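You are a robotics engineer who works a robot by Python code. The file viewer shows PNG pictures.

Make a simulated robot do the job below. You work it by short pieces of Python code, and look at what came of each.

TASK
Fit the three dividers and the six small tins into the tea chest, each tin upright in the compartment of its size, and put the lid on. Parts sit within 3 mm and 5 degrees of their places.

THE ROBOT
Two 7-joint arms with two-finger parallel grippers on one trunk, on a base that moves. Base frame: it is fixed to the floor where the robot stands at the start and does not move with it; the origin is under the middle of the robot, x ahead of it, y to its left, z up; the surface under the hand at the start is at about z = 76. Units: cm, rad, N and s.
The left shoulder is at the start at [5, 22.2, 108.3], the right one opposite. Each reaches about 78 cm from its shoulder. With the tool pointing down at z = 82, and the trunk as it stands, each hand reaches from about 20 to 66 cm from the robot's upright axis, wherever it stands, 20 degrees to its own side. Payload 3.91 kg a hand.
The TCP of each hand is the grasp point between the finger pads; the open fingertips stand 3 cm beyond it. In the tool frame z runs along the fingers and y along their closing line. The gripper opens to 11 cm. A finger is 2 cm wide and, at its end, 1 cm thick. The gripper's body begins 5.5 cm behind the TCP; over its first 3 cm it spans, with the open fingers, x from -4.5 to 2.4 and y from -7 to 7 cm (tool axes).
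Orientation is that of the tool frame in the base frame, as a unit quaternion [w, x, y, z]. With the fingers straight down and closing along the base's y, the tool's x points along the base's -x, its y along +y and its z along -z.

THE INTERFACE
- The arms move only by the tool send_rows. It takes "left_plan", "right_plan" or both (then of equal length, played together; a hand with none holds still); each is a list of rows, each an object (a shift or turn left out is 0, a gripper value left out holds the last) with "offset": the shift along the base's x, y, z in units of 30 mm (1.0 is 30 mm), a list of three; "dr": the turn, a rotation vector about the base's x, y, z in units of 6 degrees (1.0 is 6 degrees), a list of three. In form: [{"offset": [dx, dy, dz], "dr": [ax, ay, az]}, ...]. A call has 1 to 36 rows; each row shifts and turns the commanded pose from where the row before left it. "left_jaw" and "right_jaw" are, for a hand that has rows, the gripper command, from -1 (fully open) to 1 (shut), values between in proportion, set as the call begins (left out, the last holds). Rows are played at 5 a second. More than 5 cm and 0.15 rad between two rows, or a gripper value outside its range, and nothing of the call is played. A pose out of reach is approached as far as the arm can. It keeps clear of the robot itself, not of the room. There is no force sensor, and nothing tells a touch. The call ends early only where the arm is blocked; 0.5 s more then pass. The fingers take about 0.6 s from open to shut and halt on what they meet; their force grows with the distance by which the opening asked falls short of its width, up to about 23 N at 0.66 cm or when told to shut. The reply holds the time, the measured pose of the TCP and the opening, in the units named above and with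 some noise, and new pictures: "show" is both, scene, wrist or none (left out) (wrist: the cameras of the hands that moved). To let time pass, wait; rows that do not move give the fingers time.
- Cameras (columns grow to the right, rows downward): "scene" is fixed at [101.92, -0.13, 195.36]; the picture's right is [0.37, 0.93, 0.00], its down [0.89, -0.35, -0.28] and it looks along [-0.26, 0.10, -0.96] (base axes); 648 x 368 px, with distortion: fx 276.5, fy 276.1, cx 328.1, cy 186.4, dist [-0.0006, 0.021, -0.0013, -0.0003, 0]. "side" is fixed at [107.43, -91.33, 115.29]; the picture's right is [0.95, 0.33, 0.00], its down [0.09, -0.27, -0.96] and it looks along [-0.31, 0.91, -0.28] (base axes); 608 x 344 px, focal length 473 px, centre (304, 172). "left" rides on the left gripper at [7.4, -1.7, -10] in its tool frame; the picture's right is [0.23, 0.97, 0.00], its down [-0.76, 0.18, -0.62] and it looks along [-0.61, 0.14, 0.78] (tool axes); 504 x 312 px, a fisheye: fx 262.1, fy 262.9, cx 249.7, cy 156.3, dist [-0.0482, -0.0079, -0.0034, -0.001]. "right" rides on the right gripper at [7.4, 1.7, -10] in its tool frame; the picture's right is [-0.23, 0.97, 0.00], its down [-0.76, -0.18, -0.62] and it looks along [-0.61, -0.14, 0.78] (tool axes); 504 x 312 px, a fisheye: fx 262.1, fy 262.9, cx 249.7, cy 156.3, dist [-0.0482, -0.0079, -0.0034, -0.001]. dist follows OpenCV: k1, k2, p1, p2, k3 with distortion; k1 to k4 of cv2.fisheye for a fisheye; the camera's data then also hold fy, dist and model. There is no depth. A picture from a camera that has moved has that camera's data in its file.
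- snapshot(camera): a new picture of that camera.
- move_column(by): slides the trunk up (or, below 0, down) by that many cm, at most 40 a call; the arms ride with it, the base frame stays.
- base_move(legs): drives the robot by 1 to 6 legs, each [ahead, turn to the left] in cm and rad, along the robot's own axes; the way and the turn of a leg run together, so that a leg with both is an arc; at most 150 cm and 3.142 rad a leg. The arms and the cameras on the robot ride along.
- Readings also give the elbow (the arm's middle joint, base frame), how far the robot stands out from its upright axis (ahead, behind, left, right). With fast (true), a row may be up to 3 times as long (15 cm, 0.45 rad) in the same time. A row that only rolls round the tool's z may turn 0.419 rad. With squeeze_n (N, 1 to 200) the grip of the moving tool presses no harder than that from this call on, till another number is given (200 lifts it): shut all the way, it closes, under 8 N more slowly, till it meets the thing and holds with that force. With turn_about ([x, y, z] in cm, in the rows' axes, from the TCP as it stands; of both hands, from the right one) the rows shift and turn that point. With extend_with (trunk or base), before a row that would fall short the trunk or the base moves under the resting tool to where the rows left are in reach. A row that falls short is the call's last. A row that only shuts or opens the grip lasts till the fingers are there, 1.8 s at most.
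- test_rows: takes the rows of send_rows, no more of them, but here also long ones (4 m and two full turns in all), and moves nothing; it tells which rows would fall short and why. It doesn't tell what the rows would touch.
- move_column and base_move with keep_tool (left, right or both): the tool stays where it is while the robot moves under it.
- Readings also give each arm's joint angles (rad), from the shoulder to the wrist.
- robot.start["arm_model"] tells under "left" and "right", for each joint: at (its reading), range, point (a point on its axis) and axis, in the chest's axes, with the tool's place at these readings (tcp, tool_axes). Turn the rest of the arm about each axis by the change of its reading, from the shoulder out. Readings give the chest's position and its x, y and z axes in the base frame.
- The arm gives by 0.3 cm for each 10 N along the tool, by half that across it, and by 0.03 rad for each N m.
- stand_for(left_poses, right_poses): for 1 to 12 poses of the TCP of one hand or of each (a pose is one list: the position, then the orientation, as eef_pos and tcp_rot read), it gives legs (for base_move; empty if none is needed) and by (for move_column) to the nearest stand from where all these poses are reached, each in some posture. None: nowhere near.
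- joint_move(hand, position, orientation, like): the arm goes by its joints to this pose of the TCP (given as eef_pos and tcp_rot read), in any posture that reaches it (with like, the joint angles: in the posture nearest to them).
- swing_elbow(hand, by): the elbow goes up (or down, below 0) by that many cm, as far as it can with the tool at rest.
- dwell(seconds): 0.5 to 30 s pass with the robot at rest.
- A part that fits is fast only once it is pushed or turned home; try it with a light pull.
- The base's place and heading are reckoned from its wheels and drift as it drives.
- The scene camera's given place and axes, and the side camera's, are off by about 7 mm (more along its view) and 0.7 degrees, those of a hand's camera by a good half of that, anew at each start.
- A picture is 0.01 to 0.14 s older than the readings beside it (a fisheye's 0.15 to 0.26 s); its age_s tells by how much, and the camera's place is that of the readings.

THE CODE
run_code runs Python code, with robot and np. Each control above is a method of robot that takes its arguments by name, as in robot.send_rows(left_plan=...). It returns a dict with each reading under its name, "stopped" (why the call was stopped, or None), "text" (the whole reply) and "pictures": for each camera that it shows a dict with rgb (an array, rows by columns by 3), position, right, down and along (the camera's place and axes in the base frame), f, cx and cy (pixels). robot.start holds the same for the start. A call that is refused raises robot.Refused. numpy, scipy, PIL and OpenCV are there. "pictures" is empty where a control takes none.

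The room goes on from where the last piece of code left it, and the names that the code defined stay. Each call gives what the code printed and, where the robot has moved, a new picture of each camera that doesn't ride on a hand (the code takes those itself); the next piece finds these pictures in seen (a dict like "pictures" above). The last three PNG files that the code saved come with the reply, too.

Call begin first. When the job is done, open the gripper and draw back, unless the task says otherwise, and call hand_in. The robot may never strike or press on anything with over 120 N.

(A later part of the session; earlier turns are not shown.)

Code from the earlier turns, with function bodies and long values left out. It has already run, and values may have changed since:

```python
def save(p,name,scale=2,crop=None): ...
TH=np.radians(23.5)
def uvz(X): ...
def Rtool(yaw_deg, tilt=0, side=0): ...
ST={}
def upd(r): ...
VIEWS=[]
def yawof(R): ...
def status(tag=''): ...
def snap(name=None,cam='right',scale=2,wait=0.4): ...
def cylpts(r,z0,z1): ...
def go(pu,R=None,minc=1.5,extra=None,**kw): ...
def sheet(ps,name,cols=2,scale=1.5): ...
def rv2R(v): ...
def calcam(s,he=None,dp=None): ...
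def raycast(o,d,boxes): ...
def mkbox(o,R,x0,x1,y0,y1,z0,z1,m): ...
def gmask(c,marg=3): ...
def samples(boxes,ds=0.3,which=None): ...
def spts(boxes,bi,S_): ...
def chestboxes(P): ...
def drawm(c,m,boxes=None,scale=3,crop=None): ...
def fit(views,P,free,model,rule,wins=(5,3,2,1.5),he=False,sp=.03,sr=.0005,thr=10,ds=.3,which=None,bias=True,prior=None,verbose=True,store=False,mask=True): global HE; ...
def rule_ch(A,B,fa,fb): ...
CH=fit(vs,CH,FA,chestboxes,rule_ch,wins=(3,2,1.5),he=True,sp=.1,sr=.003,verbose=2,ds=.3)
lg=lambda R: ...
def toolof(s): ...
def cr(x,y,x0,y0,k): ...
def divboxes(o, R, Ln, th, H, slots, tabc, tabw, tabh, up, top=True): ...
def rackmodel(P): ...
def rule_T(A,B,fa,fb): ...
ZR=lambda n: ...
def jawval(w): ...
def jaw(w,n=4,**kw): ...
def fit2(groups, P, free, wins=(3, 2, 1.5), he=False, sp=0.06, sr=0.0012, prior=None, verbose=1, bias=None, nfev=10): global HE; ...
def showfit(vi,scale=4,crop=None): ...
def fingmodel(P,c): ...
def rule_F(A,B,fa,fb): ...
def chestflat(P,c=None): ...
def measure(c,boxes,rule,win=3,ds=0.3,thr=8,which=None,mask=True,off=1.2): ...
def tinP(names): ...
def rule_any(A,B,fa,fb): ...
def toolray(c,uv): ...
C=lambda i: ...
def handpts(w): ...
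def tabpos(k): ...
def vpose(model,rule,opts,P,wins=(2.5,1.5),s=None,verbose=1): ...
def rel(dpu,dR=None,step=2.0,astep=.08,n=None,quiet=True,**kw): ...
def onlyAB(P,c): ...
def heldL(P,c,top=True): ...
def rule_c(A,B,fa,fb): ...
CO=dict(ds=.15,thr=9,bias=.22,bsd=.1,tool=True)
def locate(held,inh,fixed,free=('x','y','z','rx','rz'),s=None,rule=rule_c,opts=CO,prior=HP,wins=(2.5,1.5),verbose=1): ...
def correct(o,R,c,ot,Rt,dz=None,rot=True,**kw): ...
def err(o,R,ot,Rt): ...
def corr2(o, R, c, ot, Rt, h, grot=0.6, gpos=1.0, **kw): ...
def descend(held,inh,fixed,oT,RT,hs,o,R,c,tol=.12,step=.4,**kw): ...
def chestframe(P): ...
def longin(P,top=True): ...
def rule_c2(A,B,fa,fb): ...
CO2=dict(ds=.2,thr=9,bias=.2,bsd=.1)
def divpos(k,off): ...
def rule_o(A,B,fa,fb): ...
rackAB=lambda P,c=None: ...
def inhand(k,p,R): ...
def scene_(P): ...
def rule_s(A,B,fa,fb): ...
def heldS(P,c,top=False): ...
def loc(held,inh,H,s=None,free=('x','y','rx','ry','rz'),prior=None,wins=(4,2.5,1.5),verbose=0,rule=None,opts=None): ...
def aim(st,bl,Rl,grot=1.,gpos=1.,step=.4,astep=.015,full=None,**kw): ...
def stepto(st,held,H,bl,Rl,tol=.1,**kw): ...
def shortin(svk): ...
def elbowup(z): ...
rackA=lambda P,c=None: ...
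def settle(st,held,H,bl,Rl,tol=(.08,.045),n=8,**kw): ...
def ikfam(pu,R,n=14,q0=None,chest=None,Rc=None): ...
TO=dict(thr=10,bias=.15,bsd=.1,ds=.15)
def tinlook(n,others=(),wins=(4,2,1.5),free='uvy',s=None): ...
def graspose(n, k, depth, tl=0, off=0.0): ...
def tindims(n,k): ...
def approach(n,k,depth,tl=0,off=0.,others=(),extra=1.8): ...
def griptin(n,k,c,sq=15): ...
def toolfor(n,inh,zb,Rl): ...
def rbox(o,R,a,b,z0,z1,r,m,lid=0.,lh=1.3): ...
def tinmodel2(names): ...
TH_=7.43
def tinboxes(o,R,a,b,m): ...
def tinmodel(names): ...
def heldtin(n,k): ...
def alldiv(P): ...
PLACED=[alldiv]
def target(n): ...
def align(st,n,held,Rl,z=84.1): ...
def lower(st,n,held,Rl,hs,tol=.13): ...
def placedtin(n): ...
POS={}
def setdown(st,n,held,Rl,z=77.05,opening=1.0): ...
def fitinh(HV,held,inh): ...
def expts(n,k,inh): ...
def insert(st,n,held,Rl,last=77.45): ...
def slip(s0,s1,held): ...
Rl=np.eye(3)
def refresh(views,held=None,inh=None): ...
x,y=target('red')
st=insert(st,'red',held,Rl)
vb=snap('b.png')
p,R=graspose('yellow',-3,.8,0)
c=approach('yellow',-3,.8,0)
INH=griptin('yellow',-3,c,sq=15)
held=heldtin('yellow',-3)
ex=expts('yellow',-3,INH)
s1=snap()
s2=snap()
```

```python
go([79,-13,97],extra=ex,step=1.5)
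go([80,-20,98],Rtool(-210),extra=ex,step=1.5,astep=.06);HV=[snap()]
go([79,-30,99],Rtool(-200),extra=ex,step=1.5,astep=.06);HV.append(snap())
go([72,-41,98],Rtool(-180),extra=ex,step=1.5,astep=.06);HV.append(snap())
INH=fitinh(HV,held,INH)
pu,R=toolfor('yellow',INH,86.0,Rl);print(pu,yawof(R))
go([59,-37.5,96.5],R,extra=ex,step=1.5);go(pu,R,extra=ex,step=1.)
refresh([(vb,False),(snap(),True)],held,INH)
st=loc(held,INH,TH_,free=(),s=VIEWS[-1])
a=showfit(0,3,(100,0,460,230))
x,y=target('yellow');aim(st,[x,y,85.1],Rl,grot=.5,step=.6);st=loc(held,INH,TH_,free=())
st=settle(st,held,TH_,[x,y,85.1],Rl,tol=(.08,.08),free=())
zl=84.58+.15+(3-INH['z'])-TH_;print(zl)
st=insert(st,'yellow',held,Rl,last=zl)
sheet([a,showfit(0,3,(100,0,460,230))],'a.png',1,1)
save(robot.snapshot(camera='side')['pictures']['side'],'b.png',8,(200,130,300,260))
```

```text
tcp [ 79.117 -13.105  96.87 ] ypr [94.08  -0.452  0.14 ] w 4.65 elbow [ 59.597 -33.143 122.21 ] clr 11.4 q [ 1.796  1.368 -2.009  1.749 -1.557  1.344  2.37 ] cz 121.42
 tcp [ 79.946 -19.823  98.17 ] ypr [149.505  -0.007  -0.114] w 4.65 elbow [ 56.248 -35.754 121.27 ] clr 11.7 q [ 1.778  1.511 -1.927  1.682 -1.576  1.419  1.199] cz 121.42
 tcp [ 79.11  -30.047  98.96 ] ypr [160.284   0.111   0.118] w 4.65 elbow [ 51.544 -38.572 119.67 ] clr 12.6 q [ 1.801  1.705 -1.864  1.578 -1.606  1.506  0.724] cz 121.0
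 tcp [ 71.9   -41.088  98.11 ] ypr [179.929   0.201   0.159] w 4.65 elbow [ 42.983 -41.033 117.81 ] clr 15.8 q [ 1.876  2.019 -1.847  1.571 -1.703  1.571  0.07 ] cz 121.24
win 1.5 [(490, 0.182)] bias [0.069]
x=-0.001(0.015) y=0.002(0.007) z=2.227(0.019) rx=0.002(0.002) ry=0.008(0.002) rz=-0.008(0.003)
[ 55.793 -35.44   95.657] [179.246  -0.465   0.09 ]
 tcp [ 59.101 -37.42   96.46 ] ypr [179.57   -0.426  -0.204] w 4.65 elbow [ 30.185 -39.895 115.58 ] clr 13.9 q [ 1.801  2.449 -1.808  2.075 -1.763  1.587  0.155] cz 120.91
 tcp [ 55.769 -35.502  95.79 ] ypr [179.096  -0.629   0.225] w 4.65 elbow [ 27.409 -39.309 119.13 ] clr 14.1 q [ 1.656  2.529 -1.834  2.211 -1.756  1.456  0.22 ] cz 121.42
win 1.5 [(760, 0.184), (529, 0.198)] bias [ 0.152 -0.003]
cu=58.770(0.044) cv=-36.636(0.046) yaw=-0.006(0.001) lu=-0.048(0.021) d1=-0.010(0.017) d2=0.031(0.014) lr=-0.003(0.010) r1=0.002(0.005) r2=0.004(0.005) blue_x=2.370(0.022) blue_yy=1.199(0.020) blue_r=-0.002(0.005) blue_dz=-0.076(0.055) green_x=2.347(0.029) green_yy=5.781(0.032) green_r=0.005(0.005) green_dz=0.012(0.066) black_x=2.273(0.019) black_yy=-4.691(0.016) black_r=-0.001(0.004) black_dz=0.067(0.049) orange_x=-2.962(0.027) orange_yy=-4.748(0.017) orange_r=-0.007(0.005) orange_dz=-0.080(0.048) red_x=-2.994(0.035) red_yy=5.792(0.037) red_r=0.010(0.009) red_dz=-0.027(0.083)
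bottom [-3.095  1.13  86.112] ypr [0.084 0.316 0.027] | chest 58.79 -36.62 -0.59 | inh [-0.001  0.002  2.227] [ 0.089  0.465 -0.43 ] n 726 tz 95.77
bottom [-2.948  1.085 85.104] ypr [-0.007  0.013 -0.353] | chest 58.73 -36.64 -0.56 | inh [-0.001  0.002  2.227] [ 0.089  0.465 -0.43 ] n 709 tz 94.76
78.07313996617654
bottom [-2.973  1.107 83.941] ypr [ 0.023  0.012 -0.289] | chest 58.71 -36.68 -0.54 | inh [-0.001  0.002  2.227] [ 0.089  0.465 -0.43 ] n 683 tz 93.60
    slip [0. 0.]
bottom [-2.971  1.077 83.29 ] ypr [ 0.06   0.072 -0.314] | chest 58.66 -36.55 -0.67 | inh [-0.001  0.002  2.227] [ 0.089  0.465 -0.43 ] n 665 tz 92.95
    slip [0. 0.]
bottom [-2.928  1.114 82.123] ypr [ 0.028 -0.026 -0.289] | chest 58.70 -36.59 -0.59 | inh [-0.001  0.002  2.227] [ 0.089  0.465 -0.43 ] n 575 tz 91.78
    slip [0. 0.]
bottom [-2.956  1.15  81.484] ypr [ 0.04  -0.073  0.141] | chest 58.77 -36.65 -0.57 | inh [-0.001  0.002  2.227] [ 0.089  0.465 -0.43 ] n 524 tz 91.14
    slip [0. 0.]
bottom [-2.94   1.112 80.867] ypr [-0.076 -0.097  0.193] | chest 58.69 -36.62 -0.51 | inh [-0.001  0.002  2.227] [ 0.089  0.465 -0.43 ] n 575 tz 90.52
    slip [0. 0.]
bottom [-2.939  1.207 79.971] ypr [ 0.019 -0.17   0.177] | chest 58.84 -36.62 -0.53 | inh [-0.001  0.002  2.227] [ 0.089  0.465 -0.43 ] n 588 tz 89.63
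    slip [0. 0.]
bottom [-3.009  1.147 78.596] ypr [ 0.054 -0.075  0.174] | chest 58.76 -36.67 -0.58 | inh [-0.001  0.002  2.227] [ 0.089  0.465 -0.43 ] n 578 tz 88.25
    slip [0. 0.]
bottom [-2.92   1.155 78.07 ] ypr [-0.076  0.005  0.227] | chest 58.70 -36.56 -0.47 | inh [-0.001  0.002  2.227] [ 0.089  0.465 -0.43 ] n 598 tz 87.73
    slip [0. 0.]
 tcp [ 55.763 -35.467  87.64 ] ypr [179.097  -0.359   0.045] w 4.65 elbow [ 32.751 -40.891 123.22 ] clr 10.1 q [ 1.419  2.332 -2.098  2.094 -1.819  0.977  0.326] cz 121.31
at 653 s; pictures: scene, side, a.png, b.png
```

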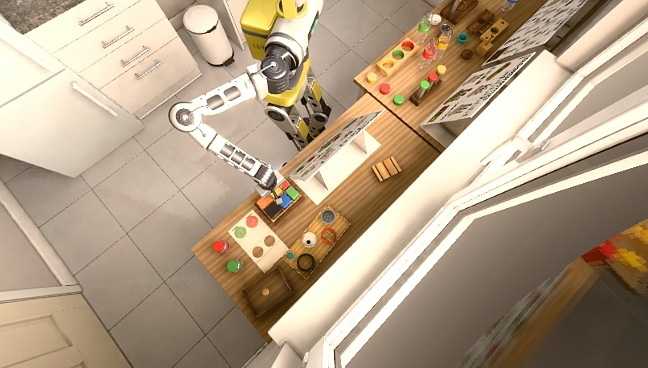

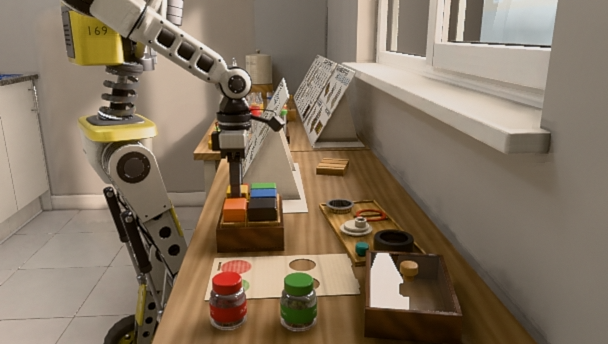

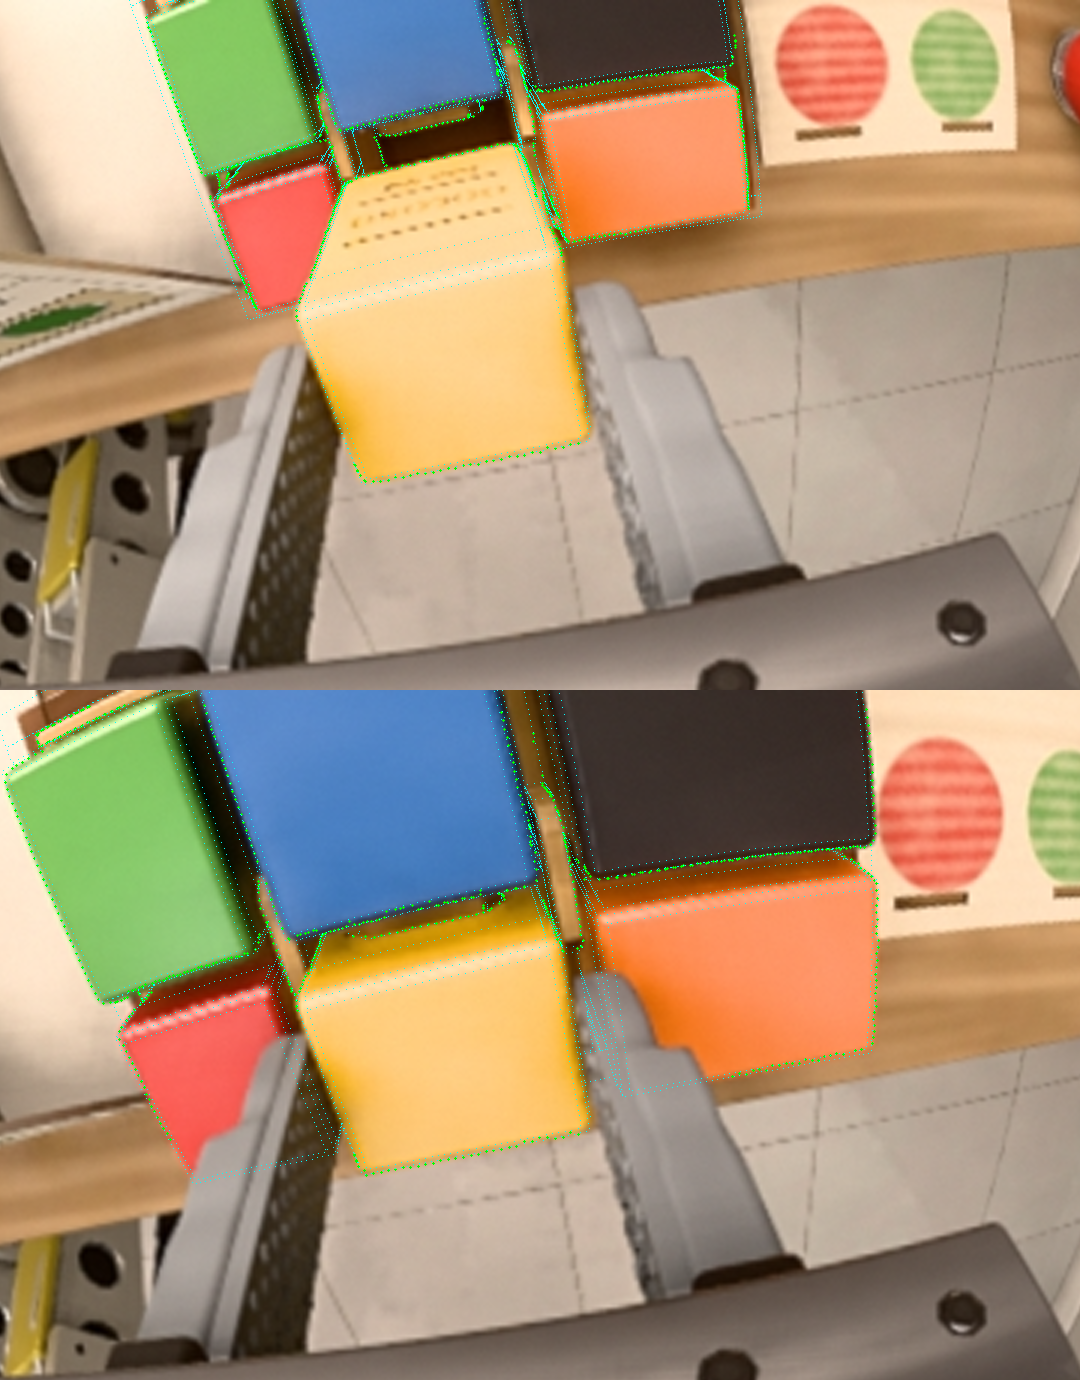

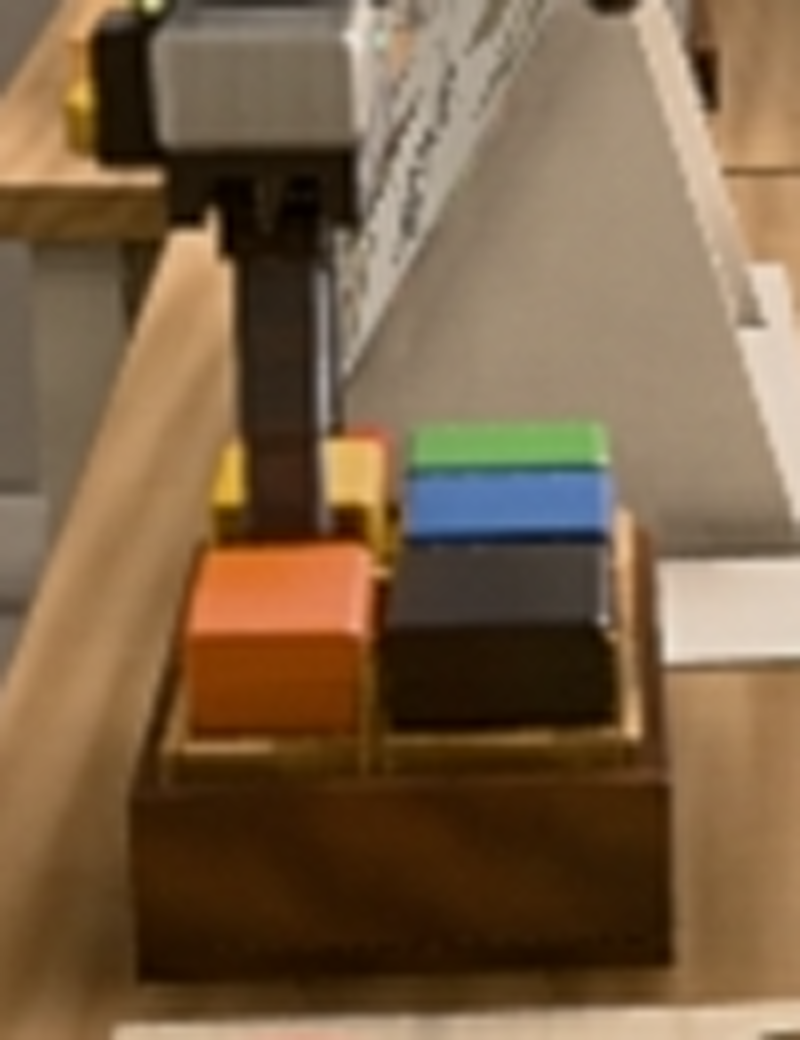

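```python
POS['yellow']=[-2.95,1.12,0.]
jaw(5.2);rel([0,0,5],step=1.2);PLACED.append(placedtin('yellow'))
L=[]
go([60,-38,95],Rtool(-180),jaw=-1);L.append(snap())
go([58.5,-41,94],Rtool(-270));L.append(snap())
go([57,-42,94],Rtool(-310));L.append(snap())
go([59,-40,96],Rtool(-200));go([56,-39,95],Rtool(-100));L.append(snap())
go([54,-39,94],Rtool(-20));L.append(snap())
P=refresh([(s,False) for s in L])
sheet([showfit(i,3,(100,0,420,220)) for i in (0,1,3,4)],'a.png',2,.8)
```

```text
tcp [ 59.931 -38.043  94.9  ] ypr [179.457  -0.449  -0.091] w 10.98 elbow [ 33.428 -40.738 124.78 ] clr 12.8 q [ 1.368  2.325 -1.782  2.016 -1.595  1.194  0.187] cz 121.28
 tcp [ 58.403 -41.031  93.84 ] ypr [90.327  0.096 -0.063] w 10.98 elbow [ 31.88  -40.588 124.34 ] clr 15.0 q [ 1.41   2.379 -1.855  1.948 -1.609  1.161  1.627] cz 121.6
 tcp [ 57.074 -41.98   93.96 ] ypr [50.079  0.092  0.069] w 10.98 elbow [ 30.57  -40.139 124.7  ] clr 16.6 q [ 1.396  2.428 -1.843  1.95  -1.59   1.164  2.276] cz 121.22
 tcp [ 58.955 -39.886  96.04 ] ypr [160.051  -0.347   0.104] w 10.98 elbow [ 31.762 -40.657 124.75 ] clr 15.2 q [ 1.365  2.386 -1.744  1.993 -1.559  1.227  0.442] cz 120.94
 tcp [ 56.028 -39.094  94.91 ] ypr [-99.853   0.019  -0.161] w 10.98 elbow [ 29.6   -39.837 125.55 ] clr 15.5 q [ 1.36   2.468 -1.819  2.082 -1.609  1.157 -1.297] cz 121.4
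 tcp [ 53.84 -38.96  94.05] ypr [-20.063   0.118  -0.111] w 10.98 elbow [ 29.986 -39.1   128.95 ] clr 16.2 q [ 1.194  2.485 -1.848  2.117 -1.564  0.988 -2.705] cz 121.24
win 1.5 [(819, 0.231), (870, 0.243), (715, 0.319), (398, 0.164), (617, 0.272)] bias [0.107 0.084 0.17  0.131 0.096]
cu=58.740(0.028) cv=-36.597(0.028) yaw=-0.007(0.001) lu=-0.018(0.010) d1=-0.012(0.015) d2=0.019(0.011) lr=-0.003(0.007) r1=0.002(0.008) r2=0.004(0.006) blue_x=2.373(0.009) blue_yy=1.181(0.010) blue_r=0.005(0.003) blue_dz=-0.066(0.018) green_x=2.307(0.014) green_yy=5.745(0.018) green_r=0.018(0.006) green_dz=0.013(0.028) black_x=2.212(0.008) black_yy=-4.763(0.009) black_r=-0.004(0.003) black_dz=-0.068(0.017) orange_x=-2.919(0.007) orange_yy=-4.754(0.009) orange_r=0.000(0.003) orange_dz=-0.024(0.017) red_x=-2.895(0.011) red_yy=5.707(0.016) red_r=-0.009(0.007) red_dz=-0.021(0.022) yellow_x=-2.844(0.007) yellow_yy=1.151(0.010) yellow_r=-0.005(0.003) yellow_dz=-0.021(0.017)
at 676 s; pictures: scene, side, a.png
```

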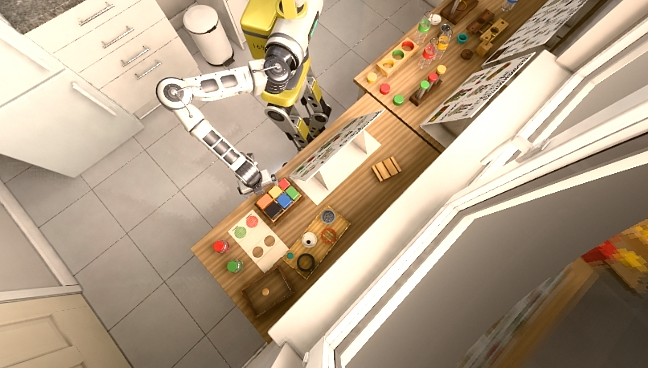

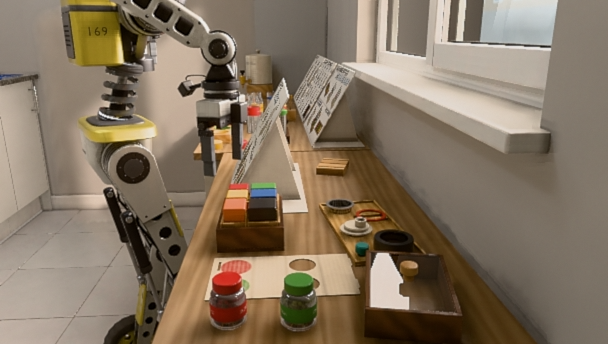

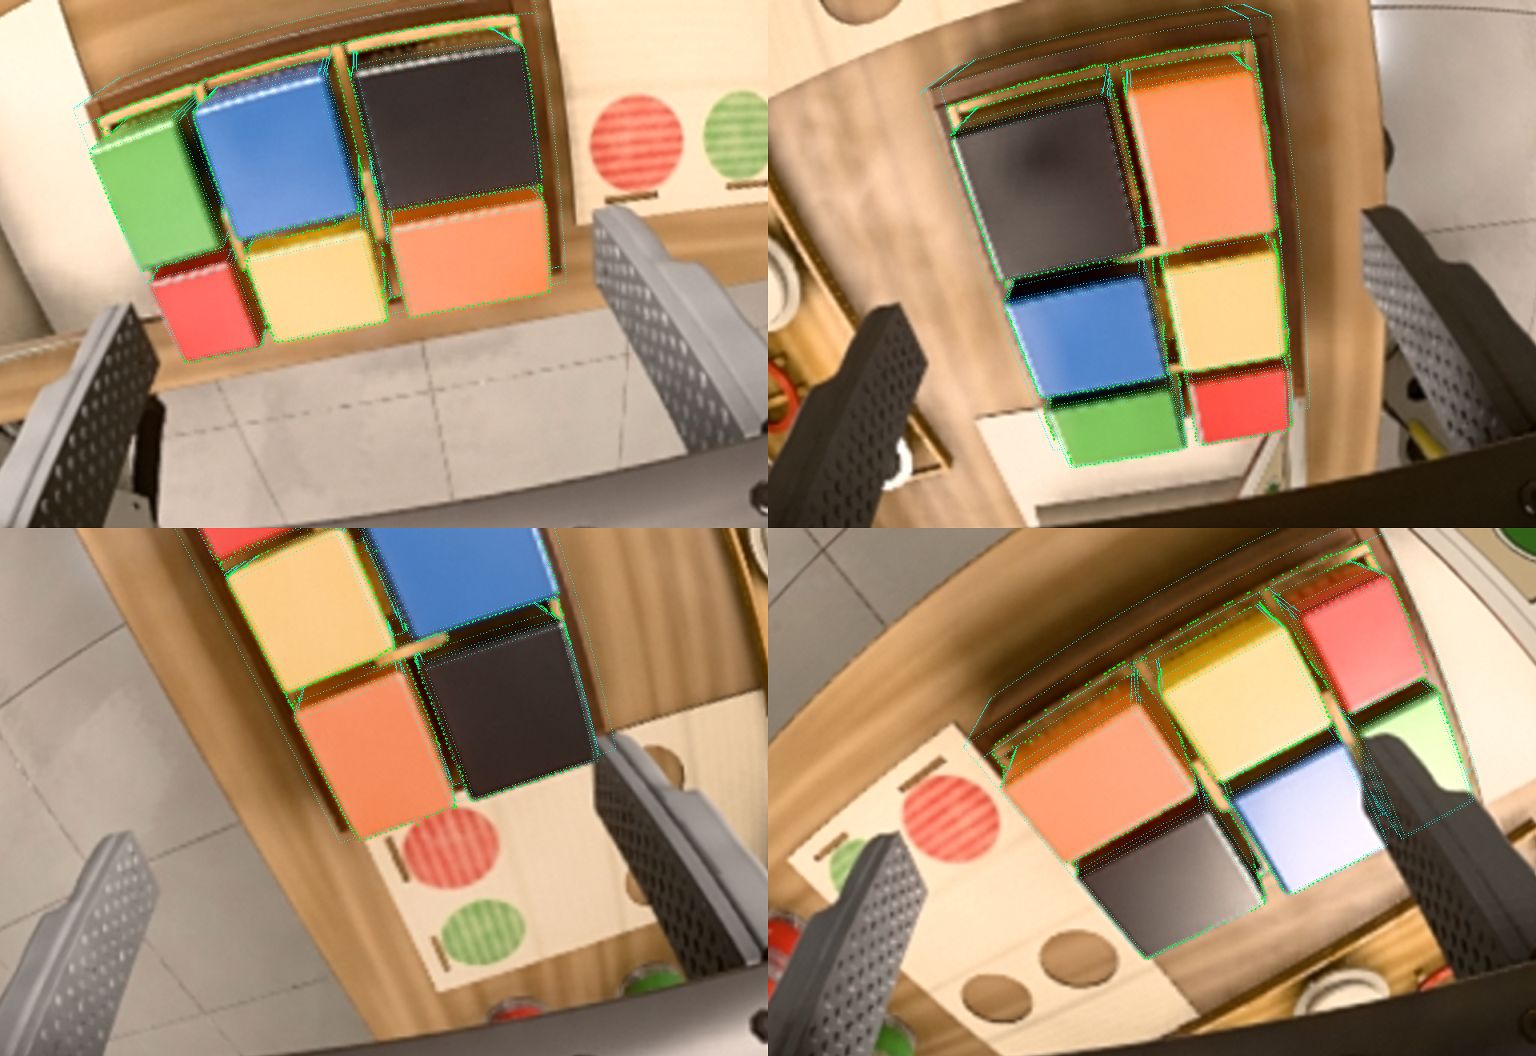

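```python
go([62,-41,102],Rtool(-60));go([70,-38,112],Rtool(-60));go([74,-5,114],Rtool(-50))
print(ST['stands out'],ST['robot x, y, heading'])
r=upd(robot.base_move(legs=[[-4,0],[0,float(TH+np.pi/2-ST['robot x, y, heading'][2])]]))
print(uvz(ST['chest position']),np.degrees(ST['robot x, y, heading'][2]-TH));status()
```

```text
tcp [ 62.077 -40.982 101.91 ] ypr [-59.972   0.435  -0.143] w 10.98 elbow [ 34.632 -39.801 129.99 ] clr 19.2 q [ 1.115  2.337 -1.494  1.897 -1.34   1.237 -2.063] cz 121.6
 tcp [ 70.003 -37.875 112.17 ] ypr [-59.754  -0.145  -0.073] w 10.98 elbow [ 41.13  -40.053 130.53 ] clr 25.8 q [ 0.97   2.147 -1.007  1.695 -1.257  1.571 -1.958] cz 121.2
 tcp [ 74.059  -5.05  114.04 ] ypr [-50.434  -0.027  -0.111] w 10.98 elbow [ 63.539 -28.718 120.7  ] clr 13.4 q [ 1.419  1.162 -0.983  1.887 -1.484  2.018 -1.035] cz 121.4
[46.1, 29.3, 51.6, 55.8] [19.99, 14.37, 0.911]
[ 20.417   3.521 121.46 ] 89.945643435903
 tcp [ 53.578  42.294 113.91 ] ypr [11.413 -0.178  0.184] w 10.98 elbow [ 68.991  21.187 120.53 ] clr 13.6 q [ 1.414  1.168 -0.981  1.895 -1.487  2.011 -1.044] cz 121.46
at 686 s; pictures: scene, side
```

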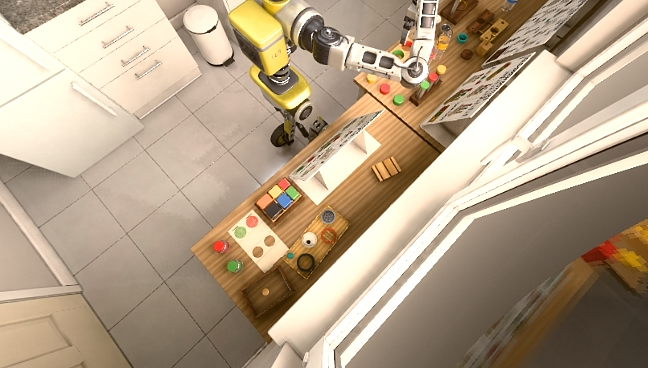

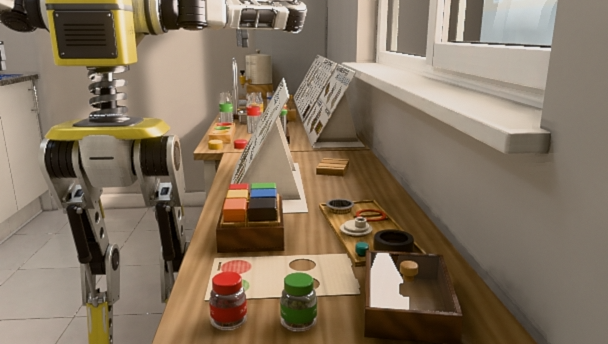

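```python
r=upd(robot.base_move(legs=[[-42,0],[0,float(np.radians(-68))],[2.5,0]]))
print(uvz(ST['chest position']),np.degrees(ST['robot x, y, heading'][2]-TH));status()
s=snap('a.png')
```

```text
[ 22.894 -37.303 121.45 ] 21.820961594848118
 tcp [ 71.408 -53.654 113.8  ] ypr [-56.745  -0.154   0.285] w 10.98 elbow [ 57.613 -76.051 120.18 ] clr 36.1 q [ 1.414  1.168 -0.981  1.897 -1.487  2.009 -1.044] cz 121.45
at 693 s; pictures: scene, side, a.png
```

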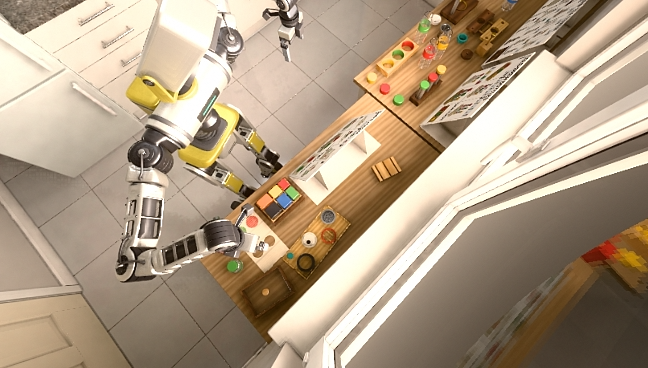

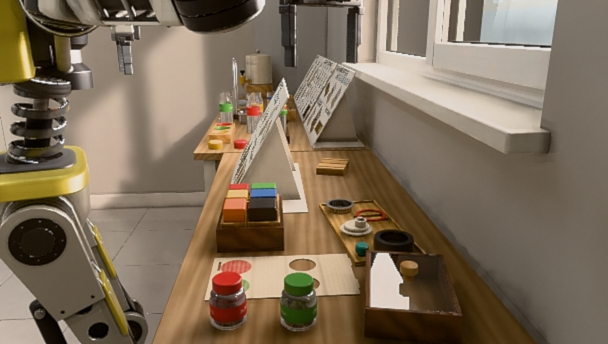

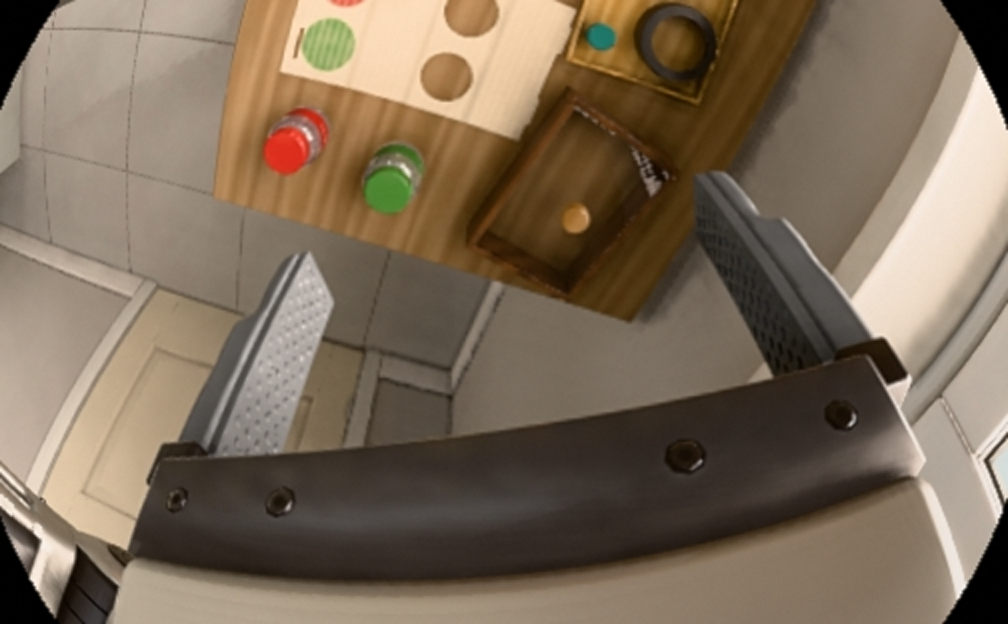

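```python
LV=[]
go([78,-62,100],Rtool(-40));go([78,-64,92],Rtool(-12));LV.append(snap())
go([81,-60,92],Rtool(-60));LV.append(snap())
go([82,-59,91],Rtool(-100));LV.append(snap())
go([82,-64,93],Rtool(-190));LV.append(snap())
go([81,-69,91],Rtool(-265));LV.append(snap())
go([80,-69,89],Rtool(-265,25));LV.append(snap())
sheet(LV,'a.png')
```

```text
tcp [ 78.011 -62.043 100.06 ] ypr [-39.825   0.113  -0.016] w 10.98 elbow [ 54.784 -78.921 118.3  ] clr 35.9 q [ 1.152  1.306 -1.141  1.648 -1.674  1.604 -1.747] cz 121.55
 tcp [ 77.871 -63.944  92.07 ] ypr [-12.135   0.194   0.365] w 10.98 elbow [ 53.743 -79.384 116.87 ] clr 35.2 q [ 0.998  1.307 -1.213  1.576 -1.71   1.375 -2.293] cz 121.55
 tcp [ 81.009 -59.988  92.14 ] ypr [-59.609   0.038  -0.253] w 10.98 elbow [ 57.201 -75.294 115.46 ] clr 32.2 q [ 1.082  1.141 -1.236  1.442 -1.754  1.438 -1.442] cz 121.32
 tcp [ 81.903 -58.784  90.95 ] ypr [-100.265   -0.161   -0.019] w 10.98 elbow [ 58.022 -74.56  114.21 ] clr 31.4 q [ 1.056  1.082 -1.206  1.381 -1.785  1.433 -0.742] cz 121.32
 tcp [ 82.207 -64.129  92.99 ] ypr [169.826   0.328   0.154] w 10.98 elbow [ 56.363 -77.045 115.93 ] clr 36.7 q [ 1.038  1.183 -1.15   1.365 -1.751  1.454  0.709] cz 121.53
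 tcp [ 81.11  -68.908  90.97 ] ypr [94.75  -0.334 -0.335] w 10.98 elbow [ 54.579 -78.766 116.05 ] clr 40.6 q [ 0.915  1.271 -1.096  1.342 -1.709  1.37   1.906] cz 121.53
 tcp [ 79.977 -68.982  89.09 ] ypr [ 94.848 -24.837   0.301] w 10.98 elbow [ 53.529 -79.324 114.76 ] clr 42.4 q [ 0.752  1.285 -1.005  1.114 -1.206  1.278  1.508] cz 121.53
at 712 s; pictures: scene, side, a.png
```

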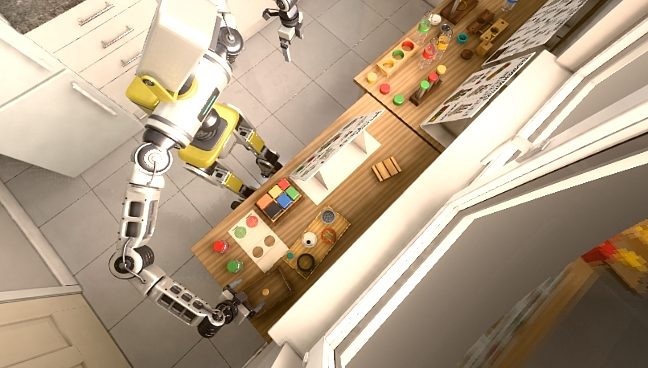

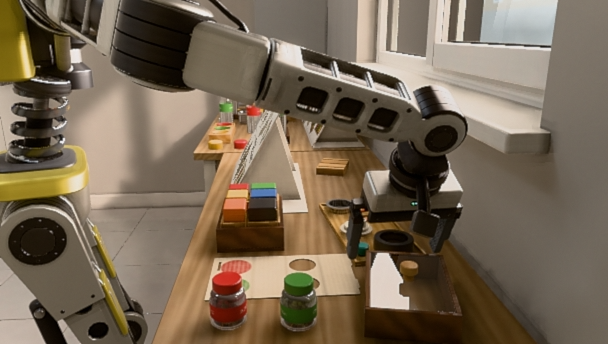

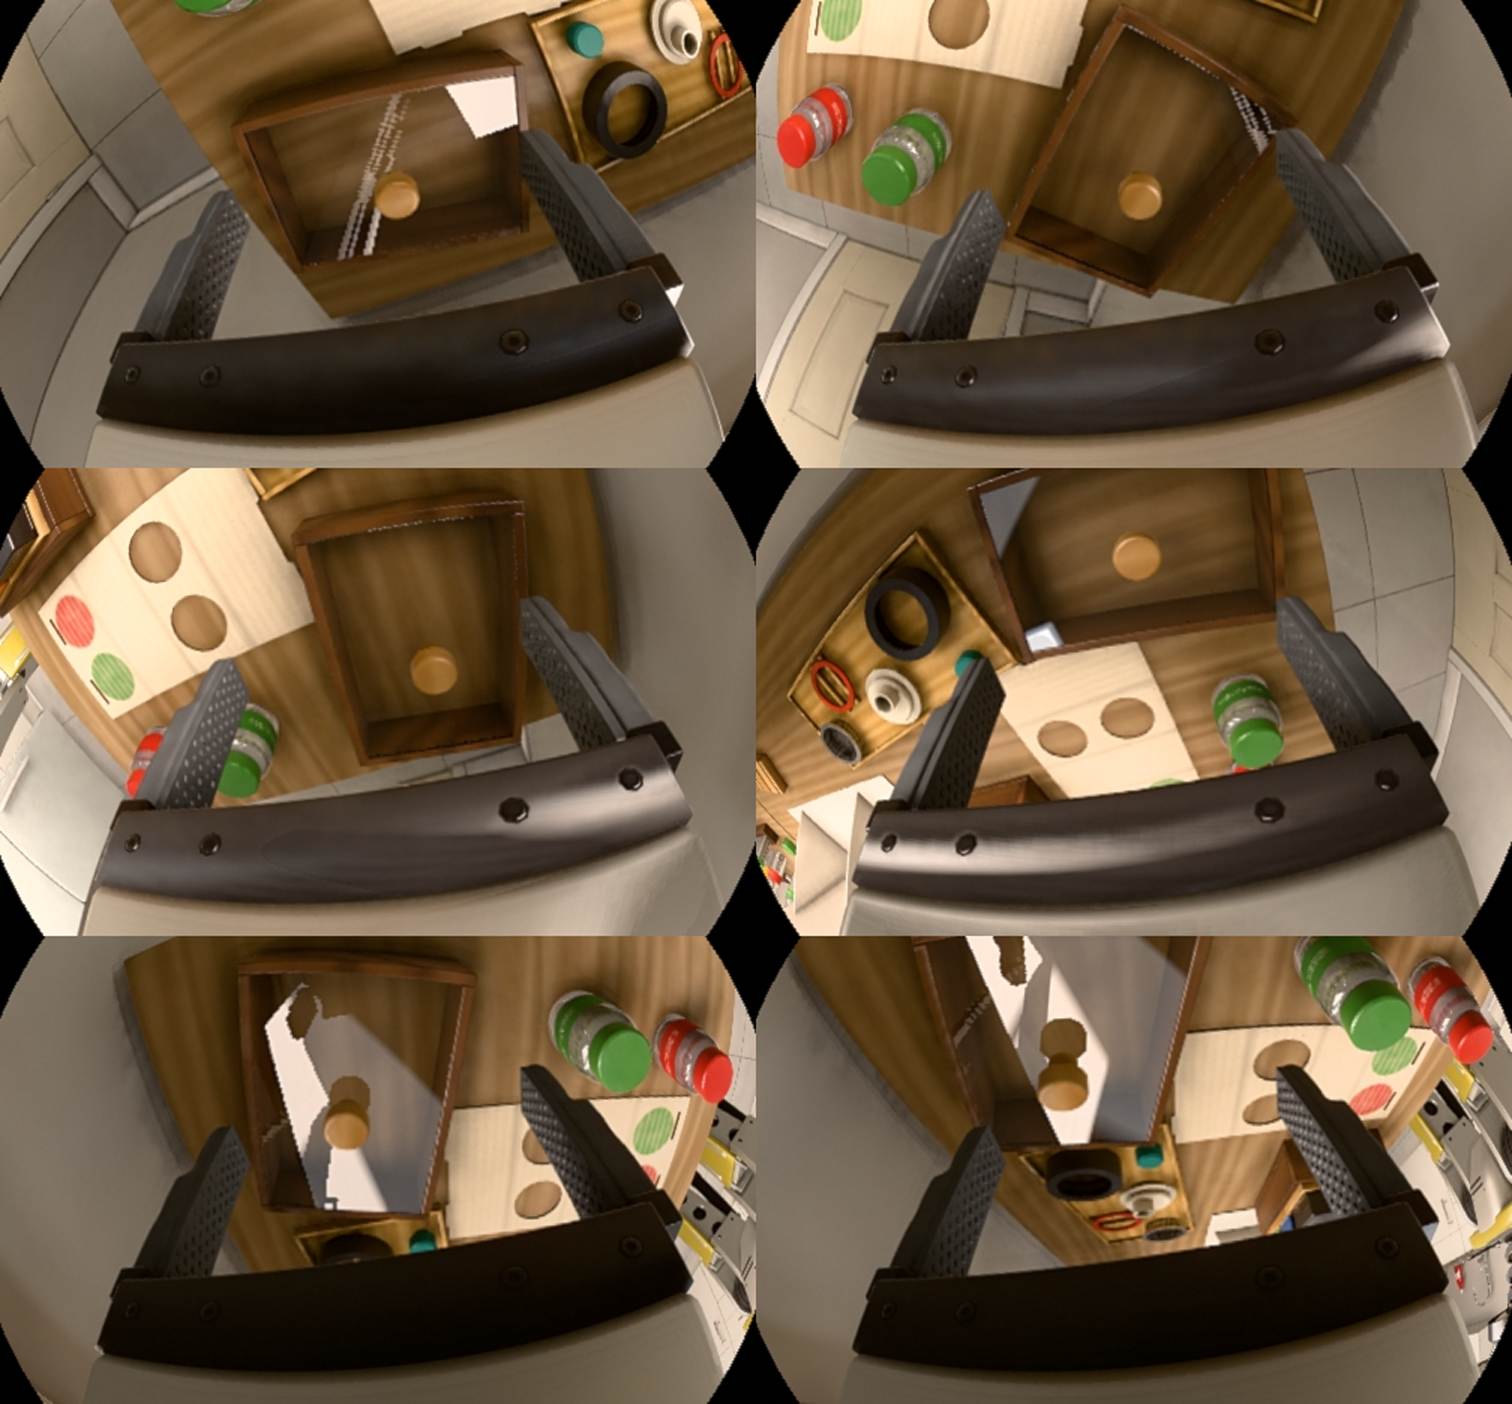

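```python
import inspect
print(status())
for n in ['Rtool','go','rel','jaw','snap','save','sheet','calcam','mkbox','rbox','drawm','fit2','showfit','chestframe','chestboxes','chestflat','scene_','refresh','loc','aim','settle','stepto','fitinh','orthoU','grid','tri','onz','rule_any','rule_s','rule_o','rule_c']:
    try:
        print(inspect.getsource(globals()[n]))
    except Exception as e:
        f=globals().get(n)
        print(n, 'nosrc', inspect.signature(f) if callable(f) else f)
print(CH, TO, CO, CO2)
```

```text
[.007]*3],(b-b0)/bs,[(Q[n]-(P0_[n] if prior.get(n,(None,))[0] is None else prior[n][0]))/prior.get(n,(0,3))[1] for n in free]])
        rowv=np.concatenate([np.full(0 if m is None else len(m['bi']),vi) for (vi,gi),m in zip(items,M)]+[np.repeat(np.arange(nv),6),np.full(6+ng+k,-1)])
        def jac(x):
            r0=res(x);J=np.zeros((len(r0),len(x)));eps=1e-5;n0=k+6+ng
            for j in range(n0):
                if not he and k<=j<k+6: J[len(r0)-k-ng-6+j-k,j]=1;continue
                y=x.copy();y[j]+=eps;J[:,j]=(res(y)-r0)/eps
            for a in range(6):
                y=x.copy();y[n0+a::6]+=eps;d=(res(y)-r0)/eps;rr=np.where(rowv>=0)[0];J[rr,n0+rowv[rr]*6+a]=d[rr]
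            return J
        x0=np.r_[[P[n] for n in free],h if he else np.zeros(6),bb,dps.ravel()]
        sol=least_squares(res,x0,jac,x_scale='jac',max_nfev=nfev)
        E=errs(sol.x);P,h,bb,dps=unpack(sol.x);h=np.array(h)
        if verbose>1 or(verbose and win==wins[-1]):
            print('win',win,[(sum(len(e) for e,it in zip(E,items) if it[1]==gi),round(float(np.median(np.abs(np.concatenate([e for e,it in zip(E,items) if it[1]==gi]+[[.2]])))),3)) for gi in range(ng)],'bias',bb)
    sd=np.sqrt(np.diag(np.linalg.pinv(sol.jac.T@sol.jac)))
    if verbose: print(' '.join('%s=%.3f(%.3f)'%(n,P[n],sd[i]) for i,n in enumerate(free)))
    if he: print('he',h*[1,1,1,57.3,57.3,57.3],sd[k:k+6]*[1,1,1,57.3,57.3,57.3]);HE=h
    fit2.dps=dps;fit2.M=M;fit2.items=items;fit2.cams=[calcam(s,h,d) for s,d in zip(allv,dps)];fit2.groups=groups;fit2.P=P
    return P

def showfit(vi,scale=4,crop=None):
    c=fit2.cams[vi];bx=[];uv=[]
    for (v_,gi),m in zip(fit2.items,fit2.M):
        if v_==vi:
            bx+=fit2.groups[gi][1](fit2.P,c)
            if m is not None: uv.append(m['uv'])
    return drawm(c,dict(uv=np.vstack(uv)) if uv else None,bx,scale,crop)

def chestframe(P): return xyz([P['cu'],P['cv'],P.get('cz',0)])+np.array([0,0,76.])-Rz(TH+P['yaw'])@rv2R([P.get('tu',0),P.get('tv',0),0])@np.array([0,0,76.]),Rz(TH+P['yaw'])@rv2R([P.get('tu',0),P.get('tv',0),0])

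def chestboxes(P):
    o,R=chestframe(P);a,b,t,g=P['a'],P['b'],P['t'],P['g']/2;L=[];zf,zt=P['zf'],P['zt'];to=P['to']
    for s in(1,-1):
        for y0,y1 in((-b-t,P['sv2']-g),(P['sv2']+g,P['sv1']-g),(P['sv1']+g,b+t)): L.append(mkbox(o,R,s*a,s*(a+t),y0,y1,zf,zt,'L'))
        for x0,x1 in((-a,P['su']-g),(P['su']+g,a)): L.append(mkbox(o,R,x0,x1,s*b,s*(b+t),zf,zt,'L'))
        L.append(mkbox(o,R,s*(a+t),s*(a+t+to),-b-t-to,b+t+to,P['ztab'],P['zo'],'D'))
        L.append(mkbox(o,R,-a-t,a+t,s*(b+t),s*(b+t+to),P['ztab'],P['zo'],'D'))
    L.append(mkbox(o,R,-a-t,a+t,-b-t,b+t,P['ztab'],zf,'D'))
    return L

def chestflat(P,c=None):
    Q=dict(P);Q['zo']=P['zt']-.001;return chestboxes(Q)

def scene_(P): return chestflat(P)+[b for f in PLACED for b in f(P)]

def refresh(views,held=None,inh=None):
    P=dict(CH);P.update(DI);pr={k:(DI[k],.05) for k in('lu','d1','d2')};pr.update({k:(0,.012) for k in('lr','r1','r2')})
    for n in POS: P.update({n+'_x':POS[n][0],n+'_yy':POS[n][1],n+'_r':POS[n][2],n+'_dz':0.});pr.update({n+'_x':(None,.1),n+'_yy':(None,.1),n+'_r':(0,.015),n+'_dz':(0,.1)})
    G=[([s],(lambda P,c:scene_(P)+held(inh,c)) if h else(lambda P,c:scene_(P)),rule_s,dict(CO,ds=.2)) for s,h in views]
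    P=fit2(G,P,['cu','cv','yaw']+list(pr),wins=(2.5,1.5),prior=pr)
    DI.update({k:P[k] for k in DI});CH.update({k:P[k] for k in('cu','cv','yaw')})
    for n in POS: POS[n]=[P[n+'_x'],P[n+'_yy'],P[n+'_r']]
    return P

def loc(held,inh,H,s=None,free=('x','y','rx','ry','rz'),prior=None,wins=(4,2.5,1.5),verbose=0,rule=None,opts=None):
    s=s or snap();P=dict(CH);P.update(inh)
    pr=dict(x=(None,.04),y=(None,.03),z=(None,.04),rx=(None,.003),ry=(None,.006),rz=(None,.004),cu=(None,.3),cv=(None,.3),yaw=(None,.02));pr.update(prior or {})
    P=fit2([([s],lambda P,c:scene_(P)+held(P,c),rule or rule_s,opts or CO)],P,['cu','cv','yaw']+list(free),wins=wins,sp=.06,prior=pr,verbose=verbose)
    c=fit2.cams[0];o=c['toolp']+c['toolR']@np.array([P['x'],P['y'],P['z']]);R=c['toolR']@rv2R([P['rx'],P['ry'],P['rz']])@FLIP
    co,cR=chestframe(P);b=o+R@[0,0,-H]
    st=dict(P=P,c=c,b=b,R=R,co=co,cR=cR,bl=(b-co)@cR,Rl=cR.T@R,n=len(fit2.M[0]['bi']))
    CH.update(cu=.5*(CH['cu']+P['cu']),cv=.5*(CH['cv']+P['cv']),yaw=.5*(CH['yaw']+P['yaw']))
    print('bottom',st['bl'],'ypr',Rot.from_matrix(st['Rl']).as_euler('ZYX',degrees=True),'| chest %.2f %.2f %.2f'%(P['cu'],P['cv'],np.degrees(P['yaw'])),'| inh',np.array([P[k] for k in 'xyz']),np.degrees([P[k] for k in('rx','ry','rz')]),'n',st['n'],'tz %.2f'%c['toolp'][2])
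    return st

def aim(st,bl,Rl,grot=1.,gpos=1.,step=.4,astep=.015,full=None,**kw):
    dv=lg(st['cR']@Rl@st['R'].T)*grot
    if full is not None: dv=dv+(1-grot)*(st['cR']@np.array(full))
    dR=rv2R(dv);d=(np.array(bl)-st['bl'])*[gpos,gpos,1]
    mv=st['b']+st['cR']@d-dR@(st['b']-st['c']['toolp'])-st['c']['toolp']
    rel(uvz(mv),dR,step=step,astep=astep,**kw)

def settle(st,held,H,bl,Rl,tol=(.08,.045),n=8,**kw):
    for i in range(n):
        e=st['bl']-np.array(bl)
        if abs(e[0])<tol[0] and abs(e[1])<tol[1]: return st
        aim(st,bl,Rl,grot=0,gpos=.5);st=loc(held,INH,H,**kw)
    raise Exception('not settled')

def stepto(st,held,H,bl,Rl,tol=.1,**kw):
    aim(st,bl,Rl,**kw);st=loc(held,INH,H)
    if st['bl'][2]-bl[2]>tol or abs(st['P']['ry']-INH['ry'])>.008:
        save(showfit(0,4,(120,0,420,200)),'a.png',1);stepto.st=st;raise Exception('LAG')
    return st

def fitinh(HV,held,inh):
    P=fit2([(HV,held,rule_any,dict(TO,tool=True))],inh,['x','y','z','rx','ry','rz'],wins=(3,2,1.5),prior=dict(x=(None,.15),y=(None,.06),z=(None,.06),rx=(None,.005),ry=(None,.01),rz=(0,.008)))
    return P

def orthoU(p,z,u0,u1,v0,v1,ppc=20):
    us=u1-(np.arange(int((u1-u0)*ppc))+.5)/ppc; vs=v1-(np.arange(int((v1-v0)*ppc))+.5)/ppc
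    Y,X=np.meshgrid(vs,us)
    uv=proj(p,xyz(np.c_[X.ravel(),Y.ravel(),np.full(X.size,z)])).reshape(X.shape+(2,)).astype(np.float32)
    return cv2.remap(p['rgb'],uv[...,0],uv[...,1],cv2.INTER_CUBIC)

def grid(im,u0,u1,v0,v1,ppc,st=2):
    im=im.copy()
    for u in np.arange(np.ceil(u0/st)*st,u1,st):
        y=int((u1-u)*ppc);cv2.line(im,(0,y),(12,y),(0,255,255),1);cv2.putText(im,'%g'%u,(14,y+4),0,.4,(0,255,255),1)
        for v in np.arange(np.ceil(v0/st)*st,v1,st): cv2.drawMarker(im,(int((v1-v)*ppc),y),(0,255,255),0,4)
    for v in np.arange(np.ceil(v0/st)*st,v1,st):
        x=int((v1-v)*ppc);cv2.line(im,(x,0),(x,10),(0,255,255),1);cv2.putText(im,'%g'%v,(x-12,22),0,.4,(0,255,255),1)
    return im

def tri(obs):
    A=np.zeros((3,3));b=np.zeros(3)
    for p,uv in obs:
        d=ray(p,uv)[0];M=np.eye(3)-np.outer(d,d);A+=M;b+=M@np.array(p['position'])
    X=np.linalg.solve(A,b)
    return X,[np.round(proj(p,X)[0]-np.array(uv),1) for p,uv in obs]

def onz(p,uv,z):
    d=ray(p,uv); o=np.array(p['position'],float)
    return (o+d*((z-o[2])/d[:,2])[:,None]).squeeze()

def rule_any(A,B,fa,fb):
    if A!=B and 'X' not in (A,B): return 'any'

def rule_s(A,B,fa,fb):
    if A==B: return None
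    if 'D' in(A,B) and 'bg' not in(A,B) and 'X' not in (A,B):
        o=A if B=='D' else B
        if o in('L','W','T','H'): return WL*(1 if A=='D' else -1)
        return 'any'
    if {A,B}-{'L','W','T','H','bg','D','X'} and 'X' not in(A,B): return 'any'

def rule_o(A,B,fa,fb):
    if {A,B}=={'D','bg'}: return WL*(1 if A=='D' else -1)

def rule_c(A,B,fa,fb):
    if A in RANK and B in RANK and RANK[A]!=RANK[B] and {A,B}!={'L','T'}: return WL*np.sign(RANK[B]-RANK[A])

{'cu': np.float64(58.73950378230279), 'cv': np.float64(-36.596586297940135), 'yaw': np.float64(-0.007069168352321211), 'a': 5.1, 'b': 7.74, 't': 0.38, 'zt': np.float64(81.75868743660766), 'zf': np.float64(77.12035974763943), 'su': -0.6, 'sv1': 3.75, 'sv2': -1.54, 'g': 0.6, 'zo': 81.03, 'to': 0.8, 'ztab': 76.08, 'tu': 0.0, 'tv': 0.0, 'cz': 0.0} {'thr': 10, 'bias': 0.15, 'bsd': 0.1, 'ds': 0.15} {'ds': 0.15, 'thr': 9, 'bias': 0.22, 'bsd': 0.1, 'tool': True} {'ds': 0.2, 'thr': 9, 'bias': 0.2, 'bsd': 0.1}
at 712 s; pictures: none, as the robot has not moved
```

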